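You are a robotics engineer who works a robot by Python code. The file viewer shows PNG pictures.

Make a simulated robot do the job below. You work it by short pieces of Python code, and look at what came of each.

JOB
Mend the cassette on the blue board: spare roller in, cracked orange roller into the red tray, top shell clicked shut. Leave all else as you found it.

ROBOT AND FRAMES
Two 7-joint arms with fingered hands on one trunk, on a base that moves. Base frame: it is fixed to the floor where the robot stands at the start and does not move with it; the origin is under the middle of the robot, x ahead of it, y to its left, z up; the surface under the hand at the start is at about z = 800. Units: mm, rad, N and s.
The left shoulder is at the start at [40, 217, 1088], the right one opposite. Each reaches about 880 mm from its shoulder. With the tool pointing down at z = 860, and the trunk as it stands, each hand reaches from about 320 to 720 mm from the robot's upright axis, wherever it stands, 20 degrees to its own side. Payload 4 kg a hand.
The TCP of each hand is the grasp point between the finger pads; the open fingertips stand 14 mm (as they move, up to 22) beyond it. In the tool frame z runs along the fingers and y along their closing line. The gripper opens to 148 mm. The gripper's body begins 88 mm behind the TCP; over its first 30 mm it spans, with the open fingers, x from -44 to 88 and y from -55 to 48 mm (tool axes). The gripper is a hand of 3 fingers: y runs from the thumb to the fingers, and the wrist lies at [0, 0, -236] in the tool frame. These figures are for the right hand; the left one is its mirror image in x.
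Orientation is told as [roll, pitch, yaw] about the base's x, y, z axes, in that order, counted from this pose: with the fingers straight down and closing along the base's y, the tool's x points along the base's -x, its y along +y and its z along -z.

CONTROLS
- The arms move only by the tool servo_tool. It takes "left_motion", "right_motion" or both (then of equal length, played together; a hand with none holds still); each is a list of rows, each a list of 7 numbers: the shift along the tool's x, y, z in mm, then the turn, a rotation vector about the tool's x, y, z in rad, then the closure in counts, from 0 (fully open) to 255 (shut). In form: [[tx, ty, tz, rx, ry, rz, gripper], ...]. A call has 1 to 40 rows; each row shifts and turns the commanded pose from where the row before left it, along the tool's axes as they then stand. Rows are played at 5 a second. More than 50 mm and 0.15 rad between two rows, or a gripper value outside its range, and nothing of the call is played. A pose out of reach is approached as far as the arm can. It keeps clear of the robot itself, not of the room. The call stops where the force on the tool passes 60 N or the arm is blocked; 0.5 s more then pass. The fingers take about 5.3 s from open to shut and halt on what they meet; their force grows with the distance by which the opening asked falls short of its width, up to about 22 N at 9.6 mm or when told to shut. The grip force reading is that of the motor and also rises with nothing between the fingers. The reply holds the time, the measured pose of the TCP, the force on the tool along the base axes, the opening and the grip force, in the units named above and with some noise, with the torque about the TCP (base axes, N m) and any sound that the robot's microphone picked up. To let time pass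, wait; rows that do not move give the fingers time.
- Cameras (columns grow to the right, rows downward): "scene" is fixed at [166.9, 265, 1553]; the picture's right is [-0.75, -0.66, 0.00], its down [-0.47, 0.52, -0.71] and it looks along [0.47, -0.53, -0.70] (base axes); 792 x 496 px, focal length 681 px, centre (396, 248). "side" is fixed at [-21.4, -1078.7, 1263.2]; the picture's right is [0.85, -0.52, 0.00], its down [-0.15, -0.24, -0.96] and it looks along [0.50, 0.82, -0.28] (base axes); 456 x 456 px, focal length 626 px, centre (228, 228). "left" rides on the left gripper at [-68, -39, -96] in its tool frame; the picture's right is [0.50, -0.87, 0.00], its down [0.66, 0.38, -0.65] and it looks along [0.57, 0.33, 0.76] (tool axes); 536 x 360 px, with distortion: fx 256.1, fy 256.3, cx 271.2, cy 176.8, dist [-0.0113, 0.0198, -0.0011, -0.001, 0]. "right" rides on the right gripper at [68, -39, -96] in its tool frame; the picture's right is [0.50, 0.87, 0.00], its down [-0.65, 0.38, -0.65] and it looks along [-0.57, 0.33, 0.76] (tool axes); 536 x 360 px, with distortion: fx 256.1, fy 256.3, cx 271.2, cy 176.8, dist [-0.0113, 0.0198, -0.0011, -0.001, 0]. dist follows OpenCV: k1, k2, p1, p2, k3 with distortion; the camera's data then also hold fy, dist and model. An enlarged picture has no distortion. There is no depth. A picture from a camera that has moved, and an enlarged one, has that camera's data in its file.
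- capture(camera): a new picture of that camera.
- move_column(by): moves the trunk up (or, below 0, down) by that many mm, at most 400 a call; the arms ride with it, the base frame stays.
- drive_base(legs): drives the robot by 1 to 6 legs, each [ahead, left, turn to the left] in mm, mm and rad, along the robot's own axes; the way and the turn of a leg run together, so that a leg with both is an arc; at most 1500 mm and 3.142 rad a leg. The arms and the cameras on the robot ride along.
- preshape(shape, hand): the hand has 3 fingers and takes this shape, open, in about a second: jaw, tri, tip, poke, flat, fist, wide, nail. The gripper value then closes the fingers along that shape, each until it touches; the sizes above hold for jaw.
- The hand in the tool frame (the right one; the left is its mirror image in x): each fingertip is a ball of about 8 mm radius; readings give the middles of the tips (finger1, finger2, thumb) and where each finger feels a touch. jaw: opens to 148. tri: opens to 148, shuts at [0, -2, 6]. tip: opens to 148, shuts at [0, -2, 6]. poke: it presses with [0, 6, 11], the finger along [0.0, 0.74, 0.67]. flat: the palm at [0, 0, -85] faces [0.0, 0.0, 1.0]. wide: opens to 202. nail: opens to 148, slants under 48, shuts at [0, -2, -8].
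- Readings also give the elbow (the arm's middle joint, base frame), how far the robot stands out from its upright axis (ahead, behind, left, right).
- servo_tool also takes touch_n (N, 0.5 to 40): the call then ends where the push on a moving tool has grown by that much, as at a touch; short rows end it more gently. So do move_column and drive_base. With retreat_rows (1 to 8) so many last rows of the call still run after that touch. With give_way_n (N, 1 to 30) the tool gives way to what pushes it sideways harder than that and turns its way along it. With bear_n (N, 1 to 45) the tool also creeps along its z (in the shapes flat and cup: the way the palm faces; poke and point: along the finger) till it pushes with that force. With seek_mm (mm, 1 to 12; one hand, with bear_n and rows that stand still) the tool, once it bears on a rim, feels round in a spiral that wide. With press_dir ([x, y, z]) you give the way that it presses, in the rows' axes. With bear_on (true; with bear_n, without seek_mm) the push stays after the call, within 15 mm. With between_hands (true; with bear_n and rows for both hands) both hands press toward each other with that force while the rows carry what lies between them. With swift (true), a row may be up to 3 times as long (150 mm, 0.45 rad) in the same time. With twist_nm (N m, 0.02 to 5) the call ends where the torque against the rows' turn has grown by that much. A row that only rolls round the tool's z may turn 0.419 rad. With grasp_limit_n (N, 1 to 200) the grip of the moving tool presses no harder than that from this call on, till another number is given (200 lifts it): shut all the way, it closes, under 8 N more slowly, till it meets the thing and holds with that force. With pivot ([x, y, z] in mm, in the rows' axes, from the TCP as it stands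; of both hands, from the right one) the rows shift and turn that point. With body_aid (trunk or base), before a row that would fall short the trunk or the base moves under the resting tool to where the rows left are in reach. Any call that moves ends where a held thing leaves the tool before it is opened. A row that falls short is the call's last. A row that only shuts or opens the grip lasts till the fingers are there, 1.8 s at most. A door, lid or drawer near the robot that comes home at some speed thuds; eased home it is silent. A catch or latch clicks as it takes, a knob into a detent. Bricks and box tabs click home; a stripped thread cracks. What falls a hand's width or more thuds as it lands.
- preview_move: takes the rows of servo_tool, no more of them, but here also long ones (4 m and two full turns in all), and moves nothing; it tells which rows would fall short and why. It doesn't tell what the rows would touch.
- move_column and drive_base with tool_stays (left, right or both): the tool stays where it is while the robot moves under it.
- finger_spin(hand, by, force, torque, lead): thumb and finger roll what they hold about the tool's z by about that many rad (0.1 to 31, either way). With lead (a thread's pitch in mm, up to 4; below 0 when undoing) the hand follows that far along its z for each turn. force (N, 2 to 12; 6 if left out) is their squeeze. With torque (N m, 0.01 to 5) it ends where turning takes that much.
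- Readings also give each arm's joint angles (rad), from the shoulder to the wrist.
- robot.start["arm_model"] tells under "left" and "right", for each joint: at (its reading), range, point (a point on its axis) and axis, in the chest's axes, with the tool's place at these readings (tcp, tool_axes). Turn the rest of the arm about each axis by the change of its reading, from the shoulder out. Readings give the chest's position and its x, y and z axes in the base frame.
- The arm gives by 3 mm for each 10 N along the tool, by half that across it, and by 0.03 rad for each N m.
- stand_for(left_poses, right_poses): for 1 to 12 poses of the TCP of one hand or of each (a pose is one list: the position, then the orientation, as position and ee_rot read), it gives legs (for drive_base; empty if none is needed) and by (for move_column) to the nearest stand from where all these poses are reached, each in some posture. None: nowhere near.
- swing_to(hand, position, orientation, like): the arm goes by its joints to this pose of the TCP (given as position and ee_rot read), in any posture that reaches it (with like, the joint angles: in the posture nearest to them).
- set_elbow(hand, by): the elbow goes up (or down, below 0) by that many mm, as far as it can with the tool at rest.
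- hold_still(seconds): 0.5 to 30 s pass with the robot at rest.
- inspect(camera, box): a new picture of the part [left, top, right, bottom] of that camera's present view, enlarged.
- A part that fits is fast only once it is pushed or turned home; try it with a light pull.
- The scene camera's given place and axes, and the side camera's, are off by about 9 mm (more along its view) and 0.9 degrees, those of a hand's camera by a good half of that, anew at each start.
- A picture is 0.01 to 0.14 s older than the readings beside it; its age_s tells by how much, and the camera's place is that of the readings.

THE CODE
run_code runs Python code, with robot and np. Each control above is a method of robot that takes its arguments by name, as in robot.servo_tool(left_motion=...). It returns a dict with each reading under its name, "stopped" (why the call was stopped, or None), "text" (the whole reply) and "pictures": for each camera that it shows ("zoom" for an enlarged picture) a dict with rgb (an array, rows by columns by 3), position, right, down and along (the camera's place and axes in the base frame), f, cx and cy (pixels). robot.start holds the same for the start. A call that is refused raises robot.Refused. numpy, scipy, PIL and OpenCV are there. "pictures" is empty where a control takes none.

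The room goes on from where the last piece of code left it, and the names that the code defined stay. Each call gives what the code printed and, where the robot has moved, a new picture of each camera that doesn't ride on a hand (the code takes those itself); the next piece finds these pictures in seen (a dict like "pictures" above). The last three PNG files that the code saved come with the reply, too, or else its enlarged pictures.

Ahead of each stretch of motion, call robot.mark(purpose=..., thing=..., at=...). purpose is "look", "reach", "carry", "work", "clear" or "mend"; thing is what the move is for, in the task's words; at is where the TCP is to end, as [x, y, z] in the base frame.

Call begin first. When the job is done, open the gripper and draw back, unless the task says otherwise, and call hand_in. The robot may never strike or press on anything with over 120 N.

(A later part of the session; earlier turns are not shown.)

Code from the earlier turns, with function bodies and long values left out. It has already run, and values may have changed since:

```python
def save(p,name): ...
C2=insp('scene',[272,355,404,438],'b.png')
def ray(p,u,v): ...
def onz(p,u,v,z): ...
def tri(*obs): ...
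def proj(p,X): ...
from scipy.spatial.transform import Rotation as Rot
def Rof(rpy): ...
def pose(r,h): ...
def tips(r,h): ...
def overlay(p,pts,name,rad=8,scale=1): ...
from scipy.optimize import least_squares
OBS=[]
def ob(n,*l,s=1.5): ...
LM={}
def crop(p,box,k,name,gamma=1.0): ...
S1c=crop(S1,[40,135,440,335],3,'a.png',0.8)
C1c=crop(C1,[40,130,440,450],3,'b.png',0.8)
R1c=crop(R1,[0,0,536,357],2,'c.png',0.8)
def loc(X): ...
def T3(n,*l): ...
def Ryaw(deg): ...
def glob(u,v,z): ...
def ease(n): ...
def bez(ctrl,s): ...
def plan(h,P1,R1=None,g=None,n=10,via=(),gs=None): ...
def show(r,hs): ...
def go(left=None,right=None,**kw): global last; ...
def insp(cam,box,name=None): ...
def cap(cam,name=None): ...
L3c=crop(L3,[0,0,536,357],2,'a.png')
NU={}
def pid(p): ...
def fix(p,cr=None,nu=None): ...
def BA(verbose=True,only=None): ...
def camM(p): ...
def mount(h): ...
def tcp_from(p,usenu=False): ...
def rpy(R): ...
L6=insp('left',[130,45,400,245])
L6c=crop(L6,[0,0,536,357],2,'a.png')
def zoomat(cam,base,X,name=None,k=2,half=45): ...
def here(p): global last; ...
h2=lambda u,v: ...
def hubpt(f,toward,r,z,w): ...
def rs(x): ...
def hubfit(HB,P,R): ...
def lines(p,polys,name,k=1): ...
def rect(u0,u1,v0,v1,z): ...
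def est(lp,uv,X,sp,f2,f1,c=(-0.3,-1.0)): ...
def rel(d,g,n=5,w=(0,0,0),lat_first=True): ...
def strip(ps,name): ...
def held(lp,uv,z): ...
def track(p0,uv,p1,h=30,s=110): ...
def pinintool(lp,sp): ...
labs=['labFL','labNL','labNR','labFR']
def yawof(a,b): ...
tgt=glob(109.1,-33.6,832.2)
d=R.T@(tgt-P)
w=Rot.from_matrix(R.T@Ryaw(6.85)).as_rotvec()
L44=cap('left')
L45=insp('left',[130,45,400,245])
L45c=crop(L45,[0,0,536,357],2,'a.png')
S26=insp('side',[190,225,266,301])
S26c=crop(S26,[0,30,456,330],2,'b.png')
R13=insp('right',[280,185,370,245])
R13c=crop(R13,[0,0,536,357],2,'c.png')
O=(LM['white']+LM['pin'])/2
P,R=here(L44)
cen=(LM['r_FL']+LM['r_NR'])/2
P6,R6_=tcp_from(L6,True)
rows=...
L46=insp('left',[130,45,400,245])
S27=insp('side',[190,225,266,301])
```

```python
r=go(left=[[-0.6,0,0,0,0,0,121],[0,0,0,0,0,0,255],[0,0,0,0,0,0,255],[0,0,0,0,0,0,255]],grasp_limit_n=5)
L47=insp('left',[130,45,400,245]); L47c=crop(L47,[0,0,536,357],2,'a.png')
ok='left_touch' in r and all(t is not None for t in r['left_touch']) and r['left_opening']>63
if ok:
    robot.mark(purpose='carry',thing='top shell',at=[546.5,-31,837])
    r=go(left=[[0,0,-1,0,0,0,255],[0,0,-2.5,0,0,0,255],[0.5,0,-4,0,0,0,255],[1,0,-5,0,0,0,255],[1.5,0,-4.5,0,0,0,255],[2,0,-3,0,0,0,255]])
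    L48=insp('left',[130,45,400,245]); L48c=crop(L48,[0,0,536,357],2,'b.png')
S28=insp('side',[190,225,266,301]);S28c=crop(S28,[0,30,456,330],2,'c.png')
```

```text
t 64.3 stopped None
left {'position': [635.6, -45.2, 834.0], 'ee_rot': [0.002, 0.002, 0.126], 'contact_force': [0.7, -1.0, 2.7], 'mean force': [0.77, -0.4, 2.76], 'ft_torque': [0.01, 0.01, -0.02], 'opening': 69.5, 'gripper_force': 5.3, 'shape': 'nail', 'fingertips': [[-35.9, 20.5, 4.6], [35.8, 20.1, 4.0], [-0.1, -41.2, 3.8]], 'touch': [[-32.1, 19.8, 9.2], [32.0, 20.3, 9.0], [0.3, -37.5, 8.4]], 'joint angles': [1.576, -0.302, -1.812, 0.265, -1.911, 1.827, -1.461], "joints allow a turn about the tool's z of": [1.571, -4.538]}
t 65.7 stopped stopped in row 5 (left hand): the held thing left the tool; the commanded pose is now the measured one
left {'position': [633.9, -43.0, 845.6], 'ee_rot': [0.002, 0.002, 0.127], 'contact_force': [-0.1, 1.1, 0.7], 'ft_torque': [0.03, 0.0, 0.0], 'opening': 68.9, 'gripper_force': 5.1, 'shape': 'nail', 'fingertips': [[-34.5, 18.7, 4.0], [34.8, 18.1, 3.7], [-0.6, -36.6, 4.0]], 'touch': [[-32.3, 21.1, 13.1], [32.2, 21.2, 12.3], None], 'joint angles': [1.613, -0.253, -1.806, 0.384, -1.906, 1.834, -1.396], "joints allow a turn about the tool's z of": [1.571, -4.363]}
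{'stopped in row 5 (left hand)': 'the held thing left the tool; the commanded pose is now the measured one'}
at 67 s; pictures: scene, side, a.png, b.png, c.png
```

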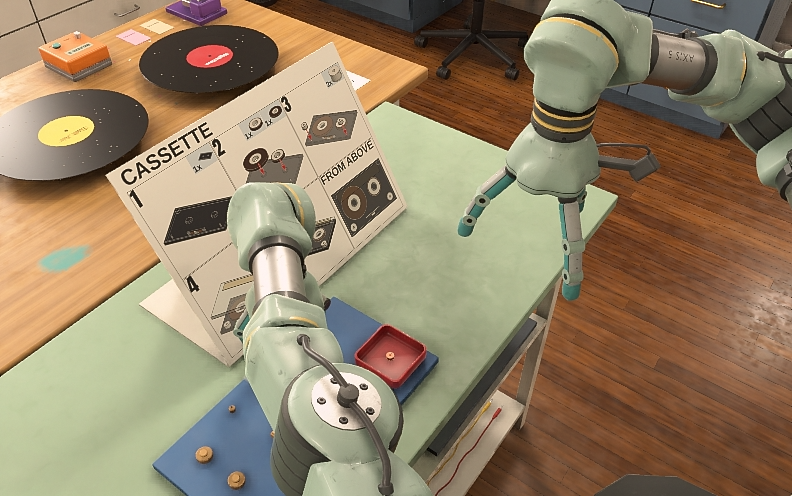

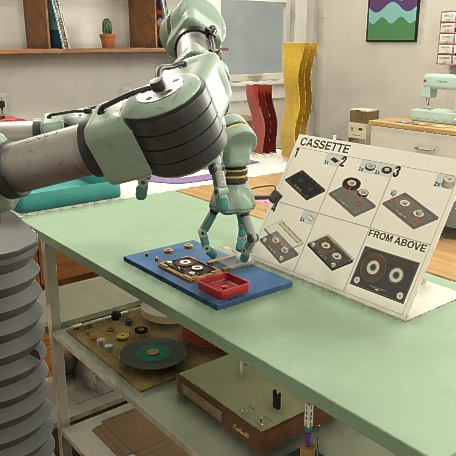

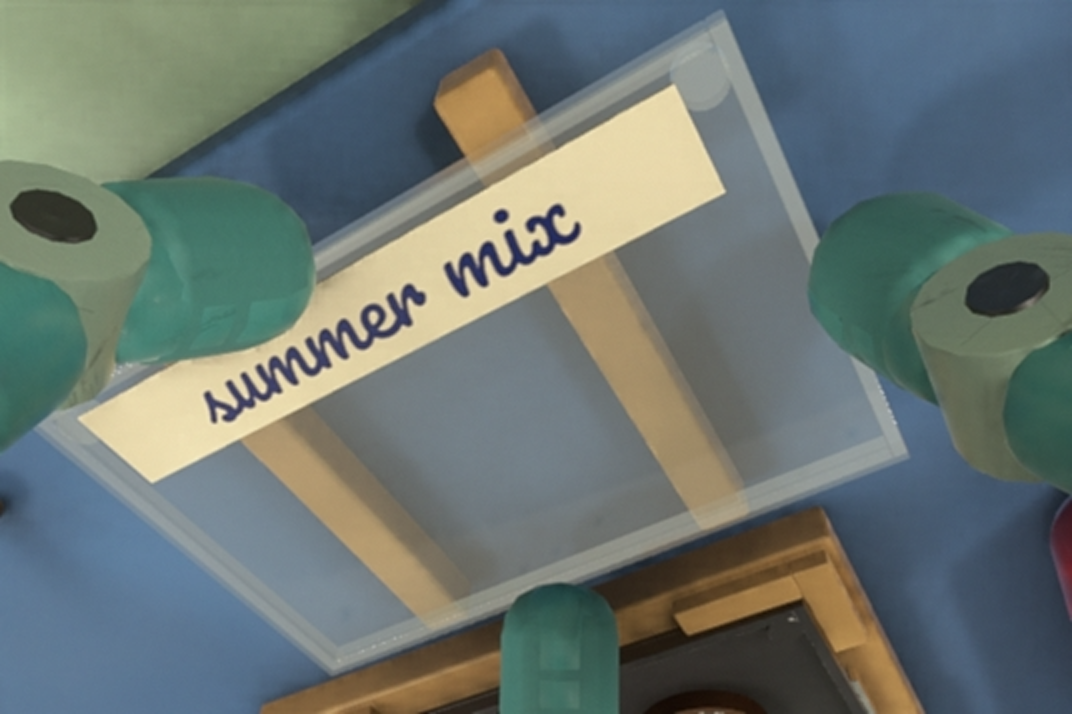

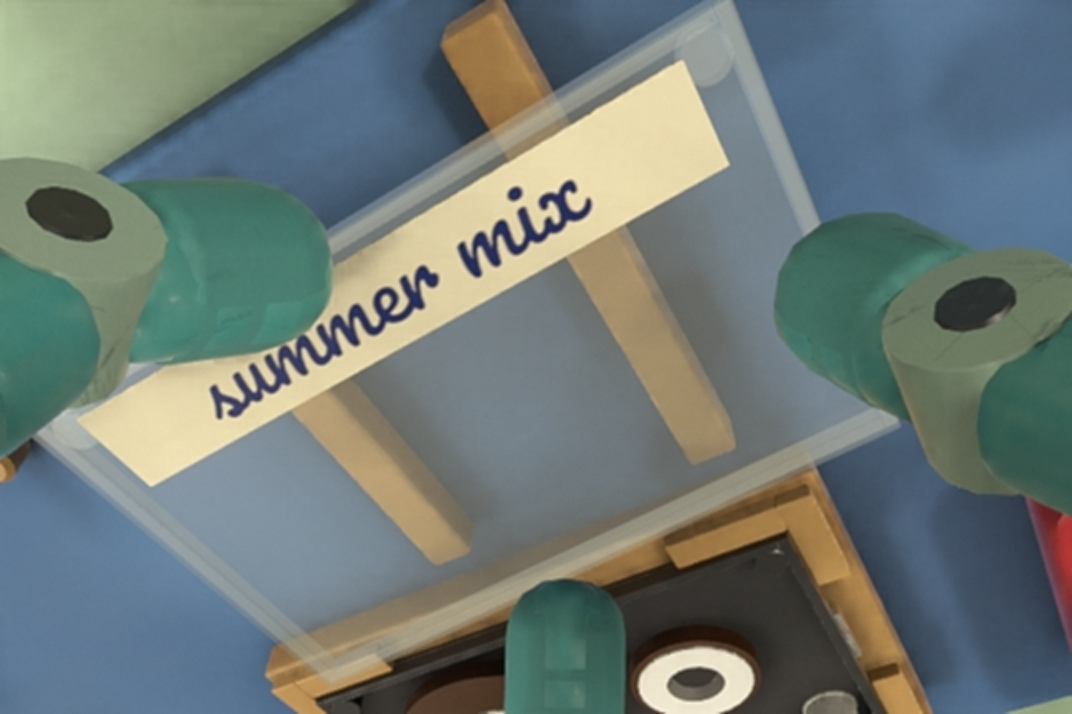

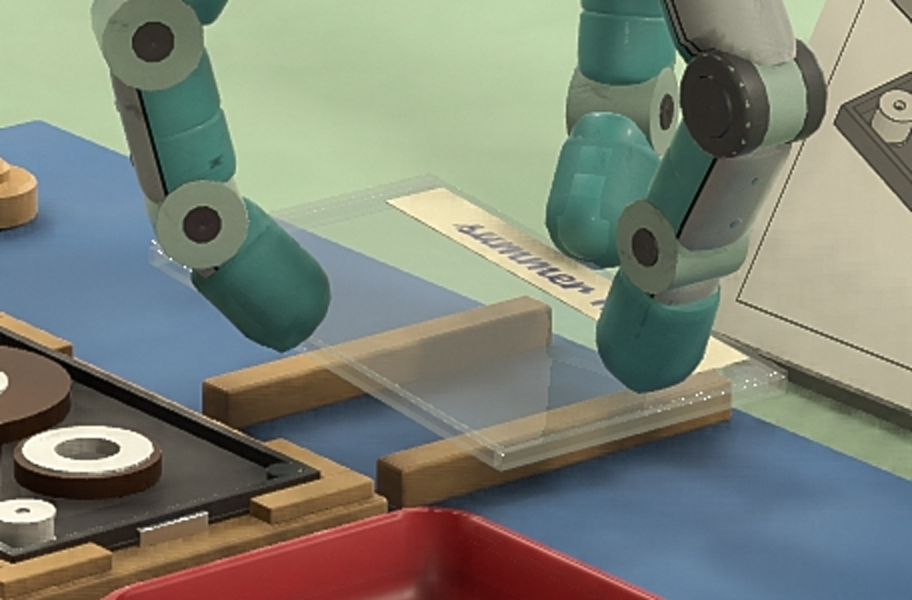

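```python
L49=insp('left',[130,45,400,245]); L49c=crop(L49,[0,0,536,357],2,'a.png')
R14=insp('right',[280,185,370,245]);R14c=crop(R14,[0,0,536,357],2,'b.png')
S29=insp('side',[190,225,266,301]);S29c=crop(S29,[60,100,410,290],3,'c.png')
# shell model: frame at centre of top, axes u,v,z
yw=np.radians(6.9);Rr=Rot.from_euler('z',yw).as_matrix()
cen=(LM['r_FL']+LM['r_NR'])/2;cen[2]=np.mean([LM['r_'+n][2] for n in labs])
SM={n:Rr.T@(LM['r_'+n]-cen) for n in labs+['NL','NR','FL']};print(SM)
def shellpose(obs,x0):
    def rs(x):
        Rm=Rot.from_euler('xyz',x[3:]).as_matrix()
        return np.concatenate([(proj(fix(p),x[:3]+Rm@SM[n])-uv)/s for n,p,uv,s in obs])
    so=least_squares(rs,x0,x_scale=[1,1,1,.01,.01,.01]);print('shell',loc(so.x[:3]),np.degrees(so.x[3:]),'rms',np.sqrt((so.fun**2).mean()).round(2));return so.x
obsL=[('labFL',L48c,(78,420),1),('labNL',L48c,(151,487),1),('labNR',L48c,(729,164),1),('labFR',L48c,(683,59),1),('NR',L48c,(903,427),2)]
obsS=[('labFL',S28c,(443,188),1),('labNL',S28c,(386,202),1),('labFR',S28c,(750,359),1),('NR',S28c,(501,453),1),('NL',S28c,(150,243),1)]
x=shellpose(obsL+obsS,[*cen,0,0,yw]);shellpose(obsL,x)
Rm=Rot.from_euler('xyz',x[3:]).as_matrix()
print('skirt over right rail',[loc(x[:3]+Rm@[u,-27,-4]) for u in(-31,31)])
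```

```text
{'labFL': array([29.25, 43.24, -0.06]), 'labNL': array([16.36, 43.09,  0.14]), 'labNR': array([ 16.2 , -43.03,   0.  ]), 'labFR': array([ 29.18, -42.92,  -0.09]), 'NL': array([-31.45,  49.99,  -0.76]), 'NR': array([-31.88, -49.7 ,  -0.88]), 'FL': array([31.88, 49.7 , -0.38])}
shell [105.34 -23.38 836.11] [5.91 0.37 6.9 ] rms 3.38
shell [104.73 -22.86 835.74] [6.07 1.39 7.  ] rms 0.65
skirt over right rail [array([ 74.49, -50.04, 829.55]), array([136.48, -49.61, 829.15])]
at 70 s; pictures: a.png, b.png, c.png
```

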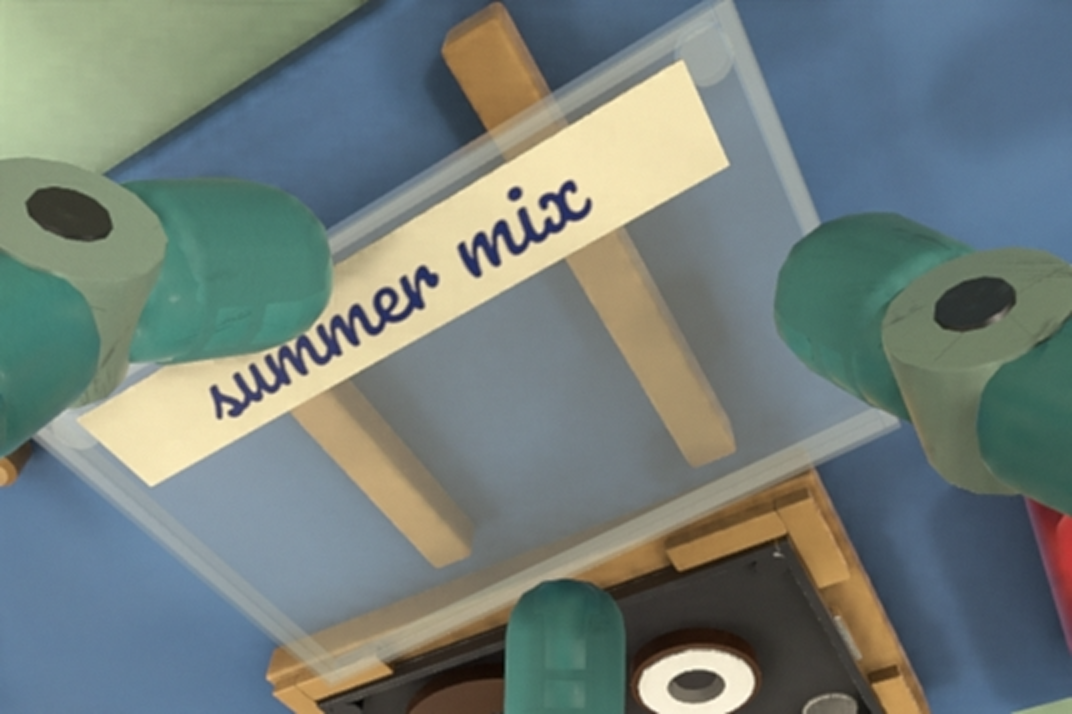

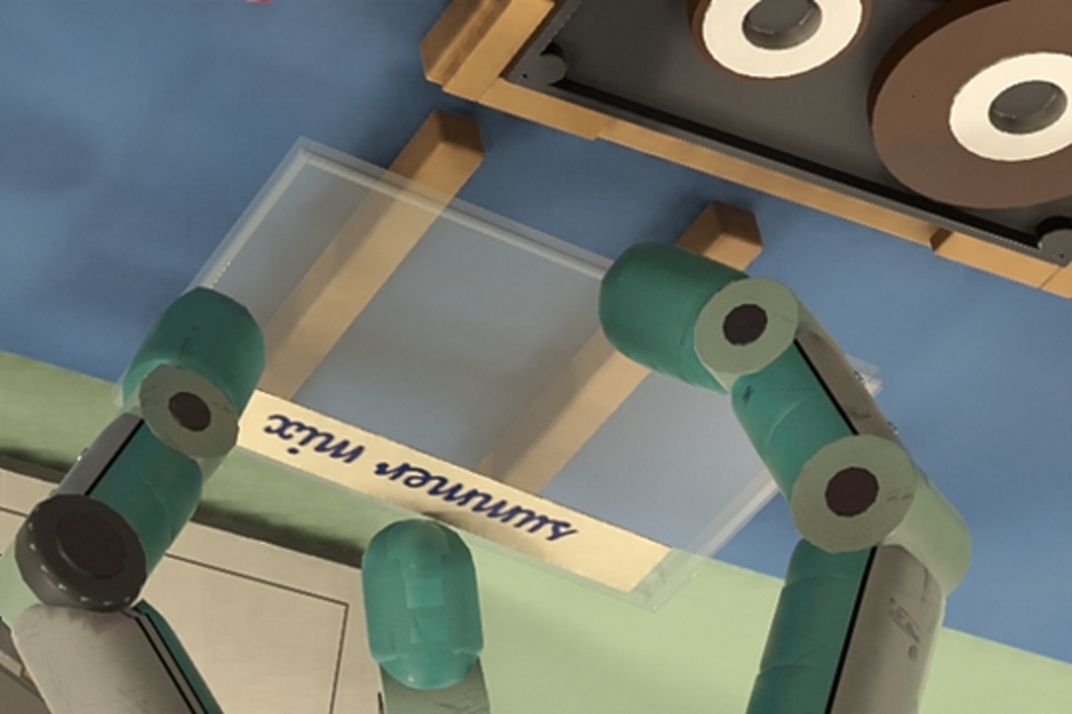

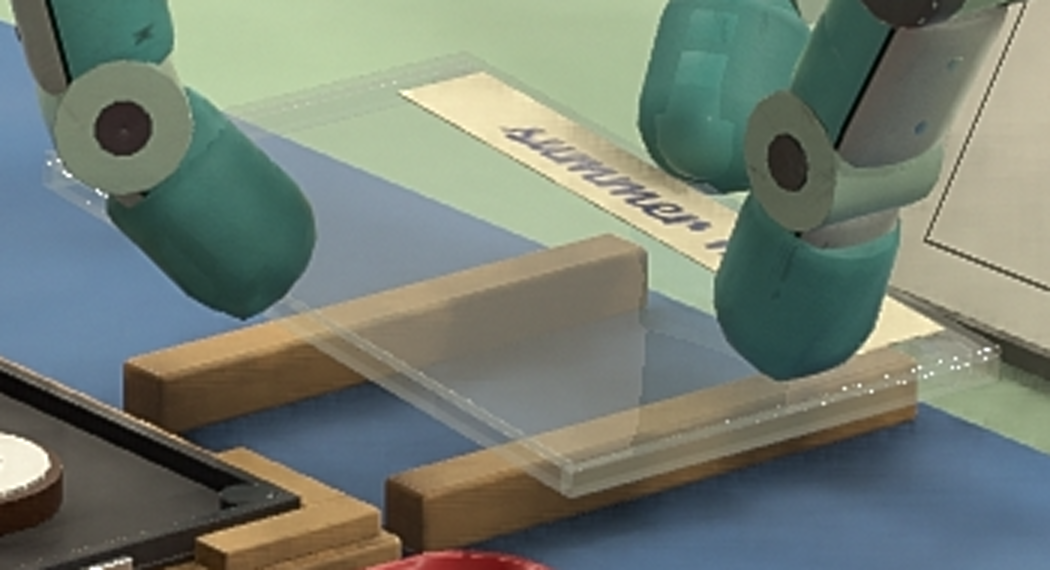

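```python
obs2=[('labFL',S29c,(485,71),2),('labNL',S29c,(399,92),2),('labFR',S29c,(946,327),2),('NR',S29c,(570,466),3),
      ('labFL',R14c,(629,592),2),('labNL',R14c,(671,549),2),('NR',R14c,(304,153),3),('NL',R14c,(884,387),3)]
x2=shellpose(obs2,x)
obsL=[(n,L49c,uv,s) for n,p,uv,s in obsL];xL=shellpose(obsL,x)
P,R=tcp_from(L49);print(P,rpy(R))
Rs_=Rot.from_euler('xyz',(x2[3:]+xL[3:])/2).as_matrix()
dR=Rot.from_euler('z',np.radians(6.6)).as_matrix()@Rs_.T
w=R.T@Rot.from_matrix(dR).as_rotvec();piv=R.T@(xL[:3]-P);print(w,piv)
robot.mark(purpose='mend',thing='top shell',at=[633,-42,849])
s=np.diff(np.r_[0,ease(5)])
rows=[[0,0,float(-3.5*a),*map(float,w*a),255] for a in s]
print(robot.preview_move(left_motion=rows)['text'])
```

```text
shell [106.58 -23.12 835.77] [5.88 0.53 6.79] rms 0.47
shell [106.31 -22.98 835.74] [6.1  1.54 7.04] rms 0.65
[633.6  -43.4  847.48] [0.   0.   0.13]
[ 0.1  -0.02  0.01] [ 0.33 10.83 11.75]
every row is in reach
left fingertips at the last pose, as now bent (base frame): [[666.0, -22.0, 845.0], [596.0, -30.0, 844.0], [638.0, -80.0, 850.0]]
at 70 s; pictures: scene, side
```

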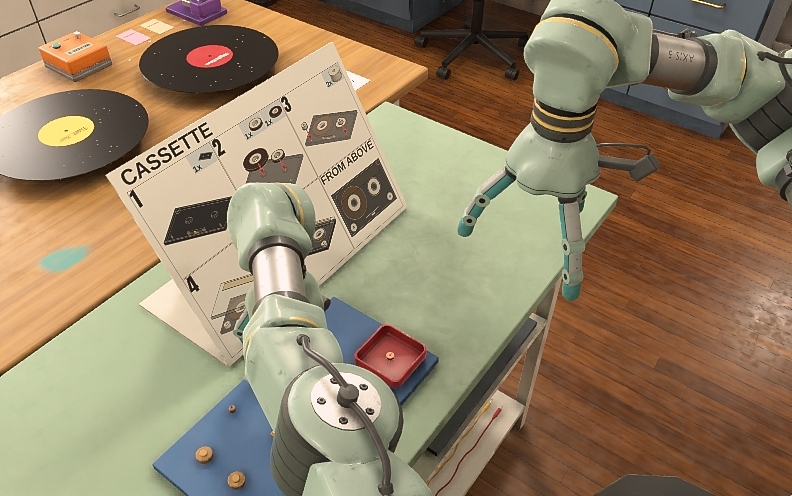

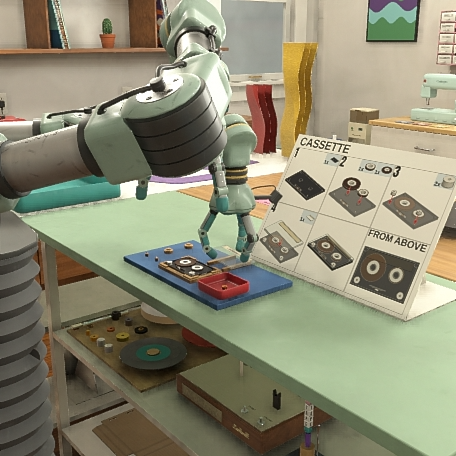

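```python
w=np.array([0.103,-0.012,0.005])
rows=[[0,0,float(-3.5*a),*map(float,w*a),255] for a in s]
r=go(left=rows,pivot=[0.3,10.8,11.7])
L50=insp('left',[130,45,400,245]); L50c=crop(L50,[0,0,536,357],2,'a.png')
S30=insp('side',[190,225,266,301]);S30c=crop(S30,[60,100,410,290],3,'c.png')
R15=insp('right',[280,185,370,245]);R15c=crop(R15,[0,0,536,357],2,'b.png')
```

```text
t 73.6 stopped None
left {'position': [630.5, -41.5, 851.5], 'ee_rot': [-0.103, -0.014, 0.127], 'contact_force': [-0.5, 0.0, 0.4], 'ft_torque': [0.03, 0.02, 0.03], 'opening': 68.9, 'gripper_force': 4.9, 'shape': 'nail', 'fingertips': [[-34.5, 18.7, 4.0], [34.8, 18.1, 3.7], [-0.6, -36.6, 4.0]], 'touch': [[-32.2, 20.7, 13.5], [32.1, 21.2, 12.4], None], 'joint angles': [1.623, -0.08, -1.719, 0.707, -1.888, 1.702, -1.189], "joints allow a turn about the tool's z of": [1.745, -4.363]}
at 75 s; pictures: scene, side, a.png, c.png, b.png
```

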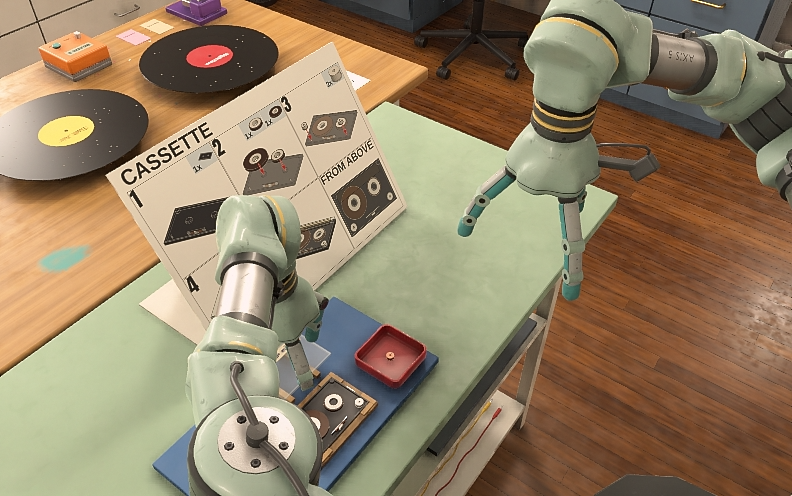

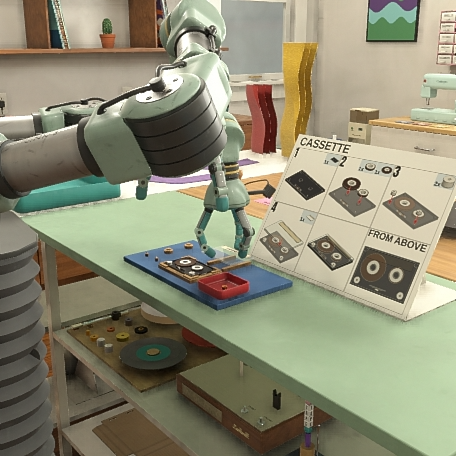

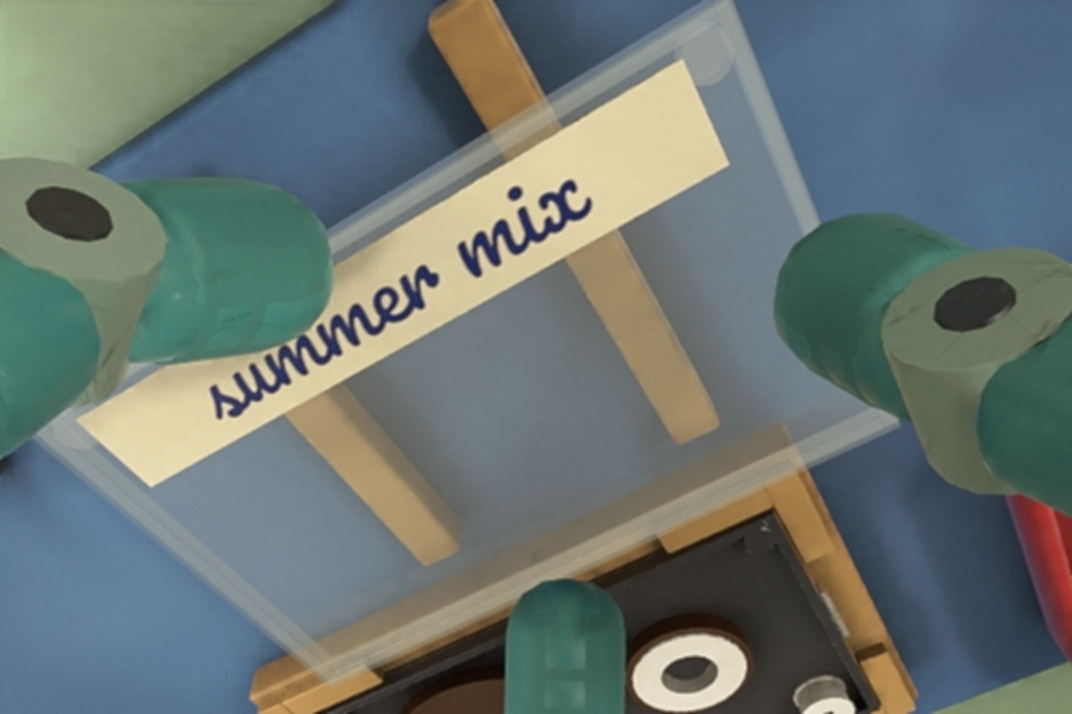

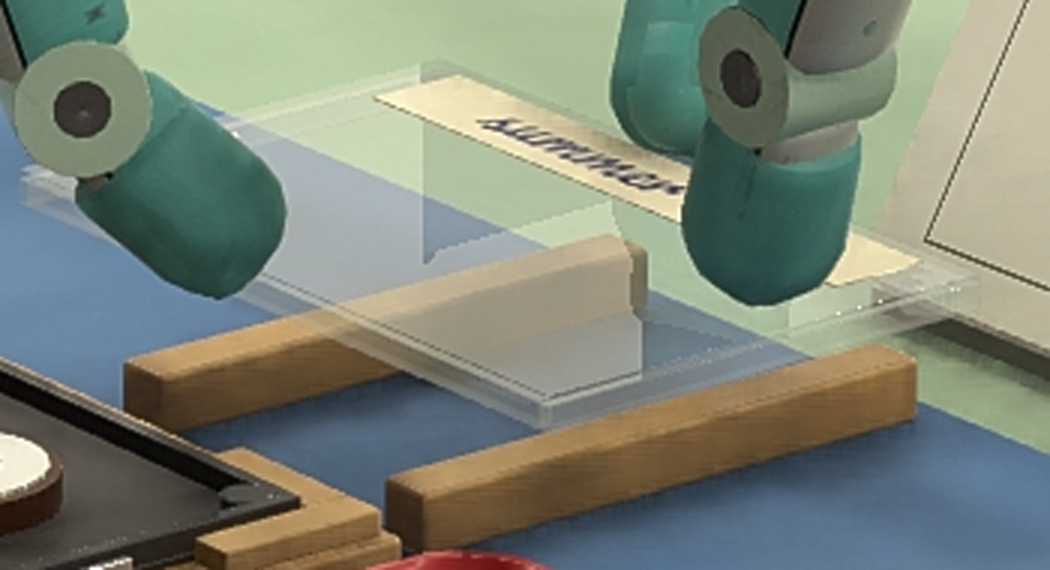

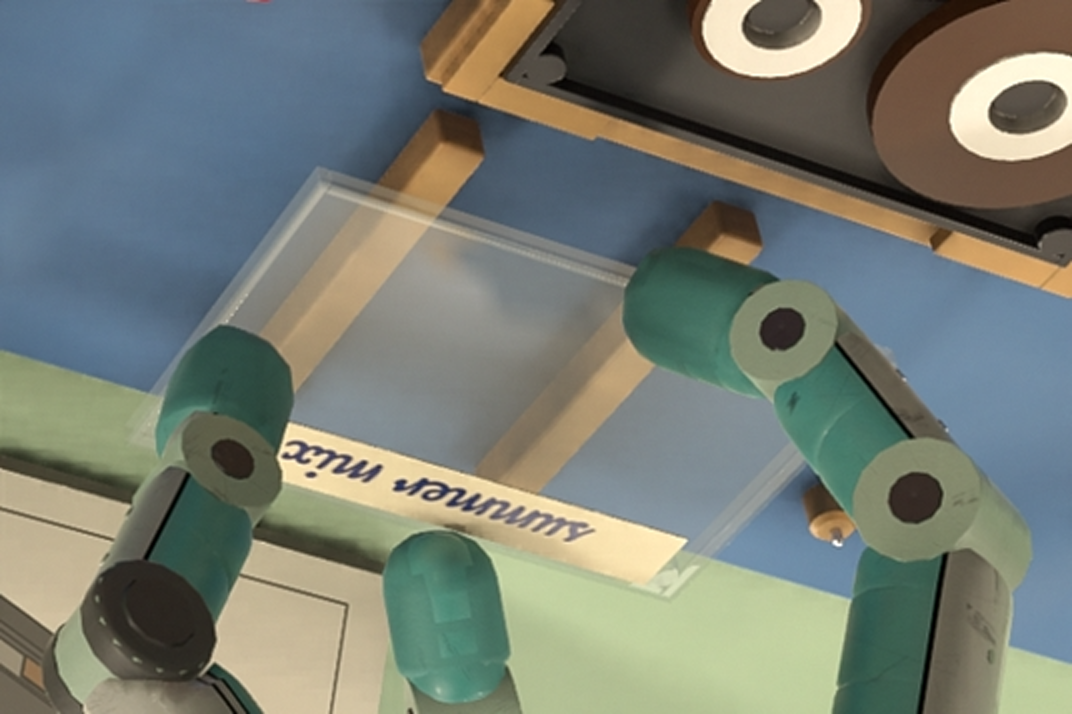

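```python
obs0=[(n,p,(u,v),s) for n,p,u,v,s in OBS if n in labs]+[('NL',S1c,(122,150),3),('FL',S1c,(571,36),3),('NR',S1c,(620,389),3),('NL',R1c,(975,364),3),('NR',R1c,(380,138),3),('NL',C1c,(900,655),4),('FL',C1c,(185,160),4)]
X0=shellpose(obs0,[*glob(22,0,829.5),0,0,.115])
obs=[('labFL',S30c,(459,74),2),('labNL',S30c,(374,97),2),('labFR',S30c,(921,260),2),('labNR',S30c,(836,286),2),('NR',S30c,(547,403),3),('NL',S30c,(21,169),3),
     ('labFL',R15c,(646,584),2),('labNL',R15c,(688,540),2),('NR',R15c,(323,182),3),('FL',R15c,(672,601),3)]
xs=shellpose(obs,x2);shellpose([(n,L50c,uv,s) for n,p,uv,s in obsL],xs)
P,R=here(L50)
dP=X0[:3]+[0,0,7.5]-xs[:3];print(dP)
dR=Rot.from_euler('xyz',X0[3:]).as_matrix()@Rot.from_euler('xyz',xs[3:]).as_matrix().T
tgt=P+dP
rows=plan('left',tgt,dR@R,255,n=11,via=[P+dP*[.15,.15,0]+[0,0,4],tgt+[0,0,7]])
robot.mark(purpose='carry',thing='top shell',at=list(map(float,tgt-[0,0,7.5])))
r=go(left=rows)
L51=insp('left',[130,45,400,245]); L51c=crop(L51,[0,0,536,357],2,'a.png')
S31=insp('side',[150,230,226,306]); S31c=crop(S31,[40,105,440,335],3,'b.png',0.8)
C7=insp('scene',[255,360,395,480]);C7c=crop(C7,[160,30,640,460],2,'c.png')
```

```text
shell [ 22.18  -0.13 829.67] [0.   0.42 6.82] rms 0.92
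shell [103.97 -21.68 839.32] [ 0.24 -0.47  6.78] rms 0.41
shell [103.68 -22.08 838.35] [0.25 0.55 6.89] rms 0.65
here [630.52 -41.58 851.14] [-101.    -11.87  126.69]
[-83.7   12.16  -2.15]
t 78.5 stopped None
left {'position': [548.1, -30.9, 849.5], 'ee_rot': [-0.102, 0.002, 0.127], 'contact_force': [-0.1, -0.2, 0.4], 'ft_torque': [0.0, 0.01, 0.01], 'opening': 68.9, 'gripper_force': 5.2, 'shape': 'nail', 'fingertips': [[-34.5, 18.7, 4.0], [34.8, 18.1, 3.7], [-0.6, -36.6, 4.0]], 'touch': [[-31.0, 20.5, 13.2], [31.7, 21.2, 11.8], None], 'joint angles': [1.642, 0.141, -1.689, 1.318, -1.944, 1.655, -0.778], "joints allow a turn about the tool's z of": [2.094, -4.189]}
at 80 s; pictures: scene, side, a.png, b.png, c.png
```

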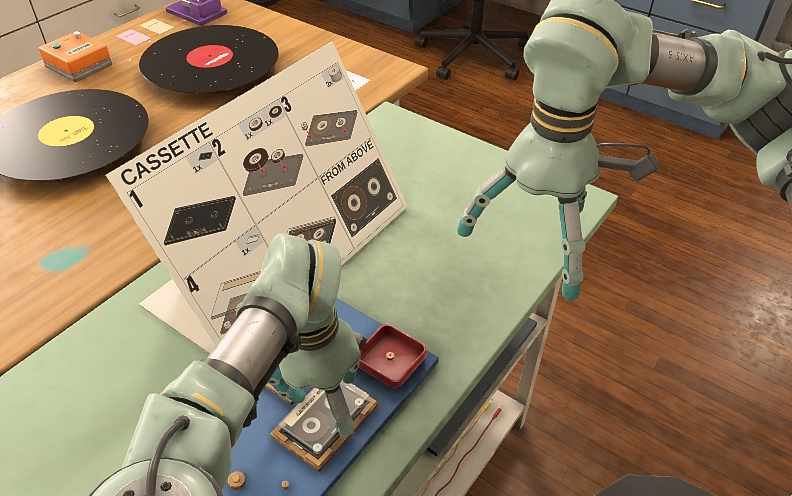

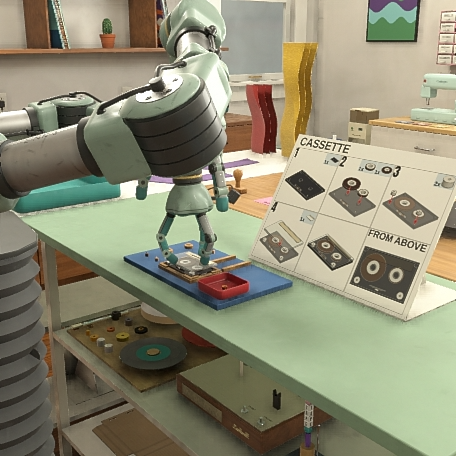

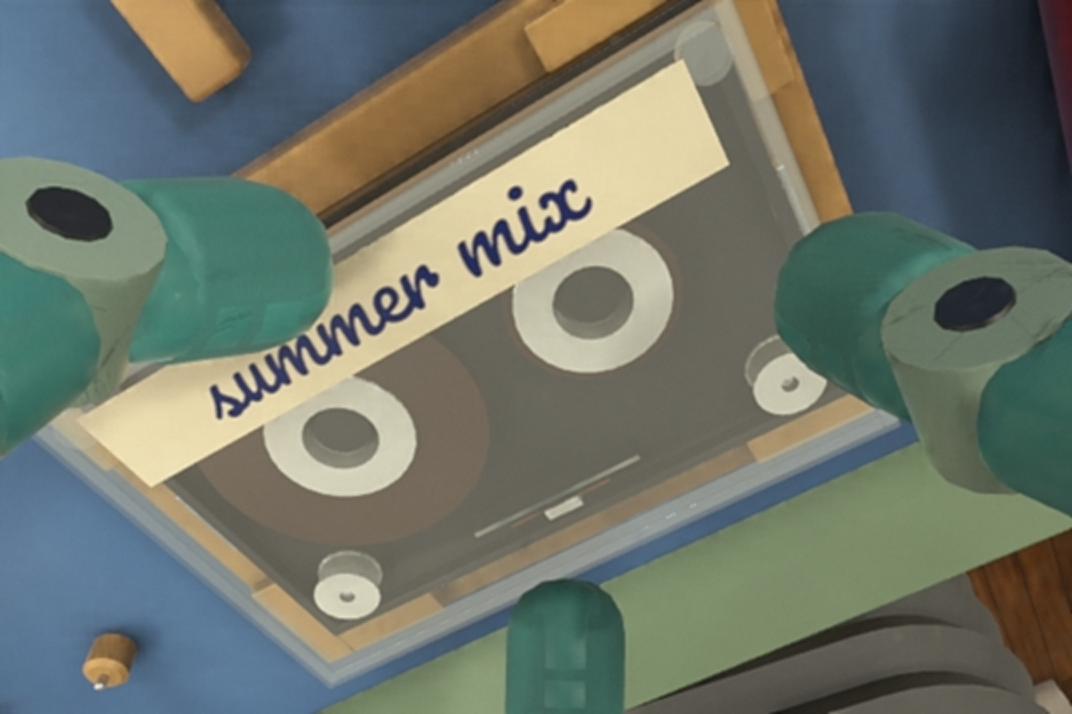

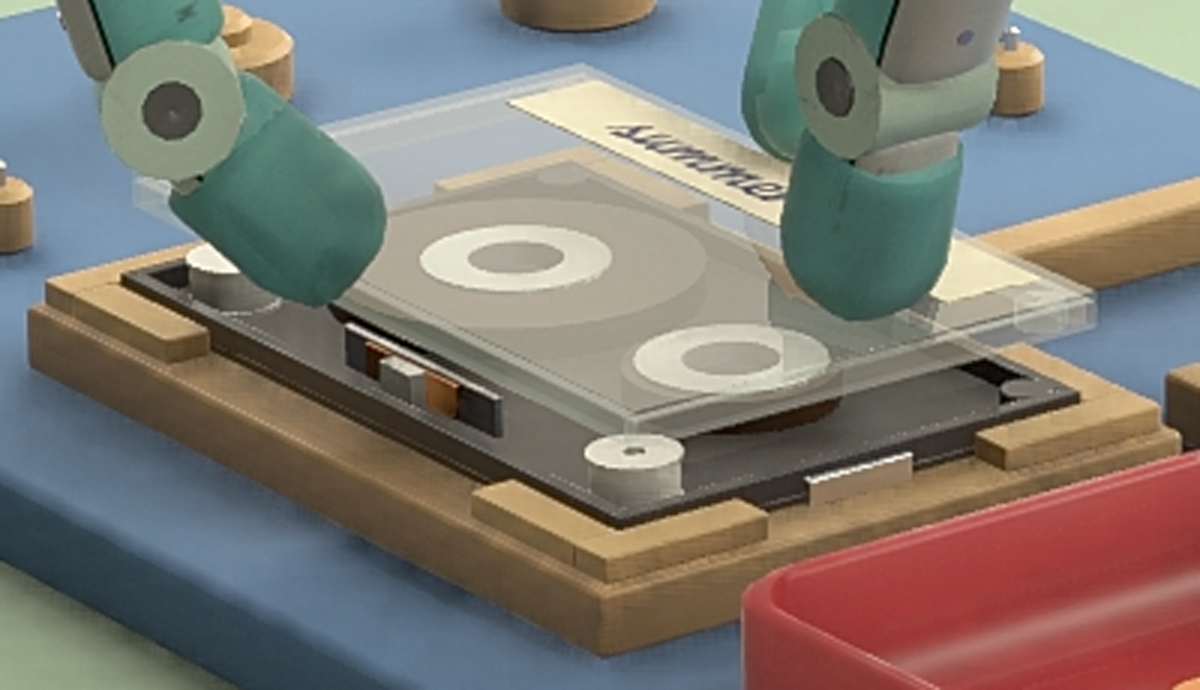

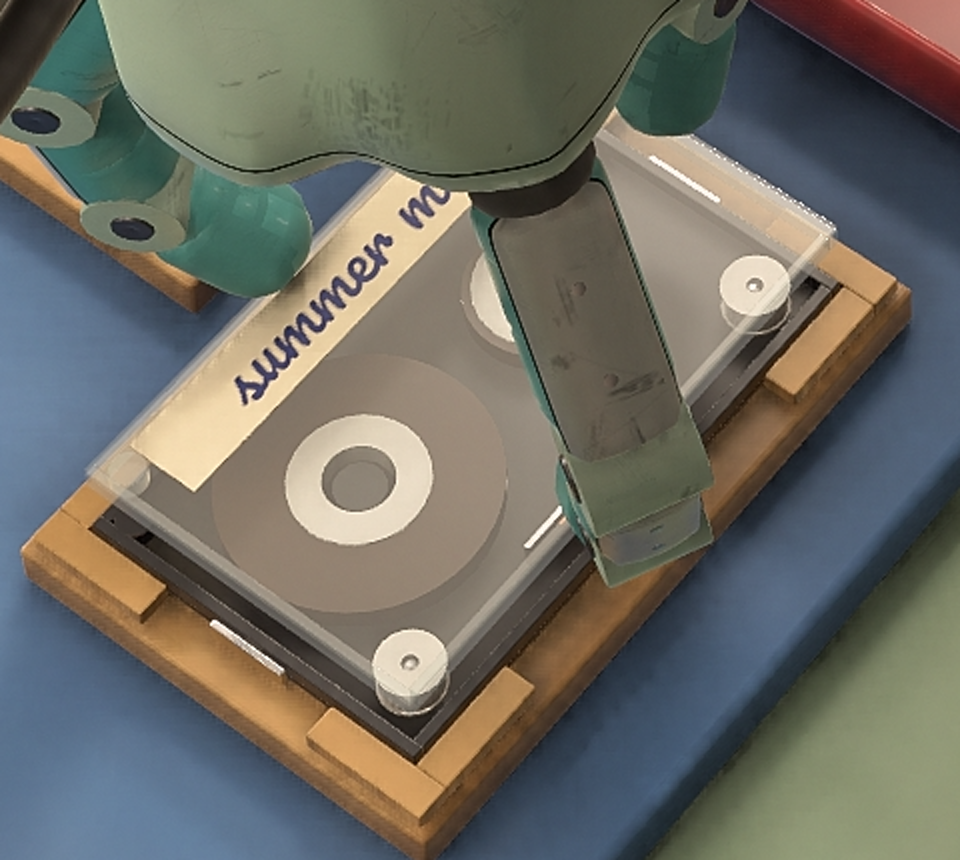

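```python
ob('shL',(L6c,487,575),(L3c,421,574),s=2);ob('shR',(L6c,662,508),(L3c,585,498),s=2)
REF=[('hubL',(340,438),2.5),('hubR',(593,302),2.5),('white',(347,596.5),1.5),('pinA',(99.5,686),1.5),('shL',(476,535),2),('shR',(638,458),2),('orange',(789.5,384),3)]
for n,uv,s_ in REF: ob(n,(L51c,*uv),s=s_)
BA(verbose=False);O=(LM['white']+LM['pin'])/2;O[2]=0
print([(n,proj(fix(L51c),LM[n])-uv) for n,uv,_ in REF])
SM['FR']=np.array([31.6,-49.9,-0.5])
obs0+=[('FR',S1c,(1077,263),3),('NR',C2,(584,268),2)]
X0=shellpose(obs0,X0)
def obsLeft(p): return [('labFL',p,(78,420),1.5),('labNL',p,(151,487),1.5),('labNR',p,(729,164),1.5),('labFR',p,(683,59),1.5),('NR',p,(903,427),3),('NL',p,(331,688),3)]
SIDE=[('labFL',(599,80),3),('labNL',(508,103),3),('labFR',(1036,279),3),('labNR',(947,304),3),('NL',(133,181),3),('FL',(584,64),3),('NR',(633,419),3),('FR',(1096,293),3)]
SCN=[('labFL',(134,447),2),('labNL',(194,492),2),('FL',(85,471),3),('NR',(837,229),3)]
xs=shellpose(obsLeft(L51c)+[(n,S31c,uv,s_) for n,uv,s_ in SIDE]+[(n,C7c,uv,s_) for n,uv,s_ in SCN],xs)
print('delta local',loc(xs[:3])-loc(X0[:3]),np.degrees(xs[3:]-X0[3:]))
```

```text
rms 0.40956885028566803 worst [('f2', 'left', array([-1.94,  0.62])), ('labFL', 'right', array([-1.36,  0.29])), ('hubL', 'side', array([1.13, 0.64])), (array([498.32, -10.8 , 869.57]), 'side', array([ 1.03, -0.67]))]
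[('hubL', array([ 0.01, -0.02])), ('hubR', array([1.26, 0.05])), ('white', array([0.21, 0.3 ])), ('pinA', array([-0.15,  1.59])), ('shL', array([0.56, 0.63])), ('shR', array([ 1.74, -0.46])), ('orange', array([-0.01, -0.98]))]
shell [ 22.18  -0.11 829.44] [-0.    0.31  6.8 ] rms 0.91
shell [ 23.17  -1.32 837.01] [0.13 0.26 6.88] rms 1.03
delta local [ 0.99 -1.21  7.56] [ 0.13 -0.05  0.08]
at 80 s; pictures: none, as the robot has not moved
```

```python
P,R=tcp_from(L51,True)
def relw(dw,g,n=4,w=(0,0,0)):
    s=np.diff(np.r_[0,ease(n)]);m=max(1,n-1);sl=np.r_[np.diff(np.r_[0,ease(m)]),np.zeros(n-m)]
    return [[*map(float,R.T@np.array([dw[0]*b,dw[1]*b,dw[2]*a])),*[float(x*b) for x in w],g] for a,b in zip(s,sl)]
dw=X0[:3]+[0,0,2.5]-xs[:3]
r=go(left=relw(dw,255,4))
def measure(tag=True):
    global xs,Lc,Sc,Cc
    Lp=insp('left',[130,45,400,245]); Lc=crop(Lp,[0,0,536,357],2,'a.png')
    Sp=insp('side',[150,230,226,306]); Sc=crop(Sp,[40,105,440,335],3,'b.png',0.8)
    Cp=insp('scene',[255,360,395,480]);Cc=crop(Cp,[160,30,640,460],2,'c.png')
    ob_=[]
    for n,uv,s_ in REF:
        w_,q=track(L51c,uv,Lc,{'hubL':36,'hubR':36,'orange':16}.get(n,24),70)
        if q>0.8: ob_.append((n,w_,s_))
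    k=pid(Lc)
    def rs(x): q=fix(Lc,None,{k:x});return np.concatenate([(proj(q,LM[n])-uv)/s_ for n,uv,s_ in ob_]+[x/np.array([.0015]*3+[.8]*3)])
    so=least_squares(rs,np.zeros(6),x_scale=[.01]*3+[1]*3);NU[k]=so.x;print(len(ob_),'refs, nu',so.x[3:],'rms',np.sqrt((so.fun**2).mean()).round(2))
    o=obsLeft(Lc);print('label in hand',[(np.array(track(L51c,uv,Lc,10,30)[0])-uv) for uv in((729,164),(151,487))])
    for base,new,lst in((S31c,Sc,SIDE),(C7c,Cc,SCN)):
        for n,uv,s_ in lst:
            if n.startswith('lab'):
                w_,q=track(base,uv,new,14,80);print(n,np.array(w_),q,end='; ')
                if q>0.75: o.append((n,new,w_,s_))
    print();return o
o=measure()
```

```text
t 83.0 stopped None
left {'position': [548.5, -28.3, 844.8], 'ee_rot': [-0.102, 0.002, 0.127], 'contact_force': [-1.0, 0.1, -0.3], 'ft_torque': [0.0, 0.03, 0.02], 'opening': 68.9, 'gripper_force': 5.2, 'shape': 'nail', 'fingertips': [[-34.5, 18.7, 4.0], [34.8, 18.1, 3.7], [-0.6, -36.6, 4.0]], 'touch': [[-31.3, 21.3, 13.5], [32.2, 21.1, 11.8], None], 'joint angles': [1.632, 0.143, -1.693, 1.321, -1.95, 1.646, -0.775], "joints allow a turn about the tool's z of": [2.269, -4.189]}
7 refs, nu [-0.27  1.91  0.47] rms 0.64
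label in hand [array([0.65, 0.04]), array([1.06, 0.31])]
labFL [607.2  123.95] 0.98; labNL [501.63 141.24] 0.9; labFR [1025.12  320.82] 0.95; labNR [936.39 346.97] 0.96; labFL [133.5 469.8] 0.86; labNL [193.8  515.13] 0.99;
at 84 s; pictures: scene, side, a.png, b.png, c.png
```

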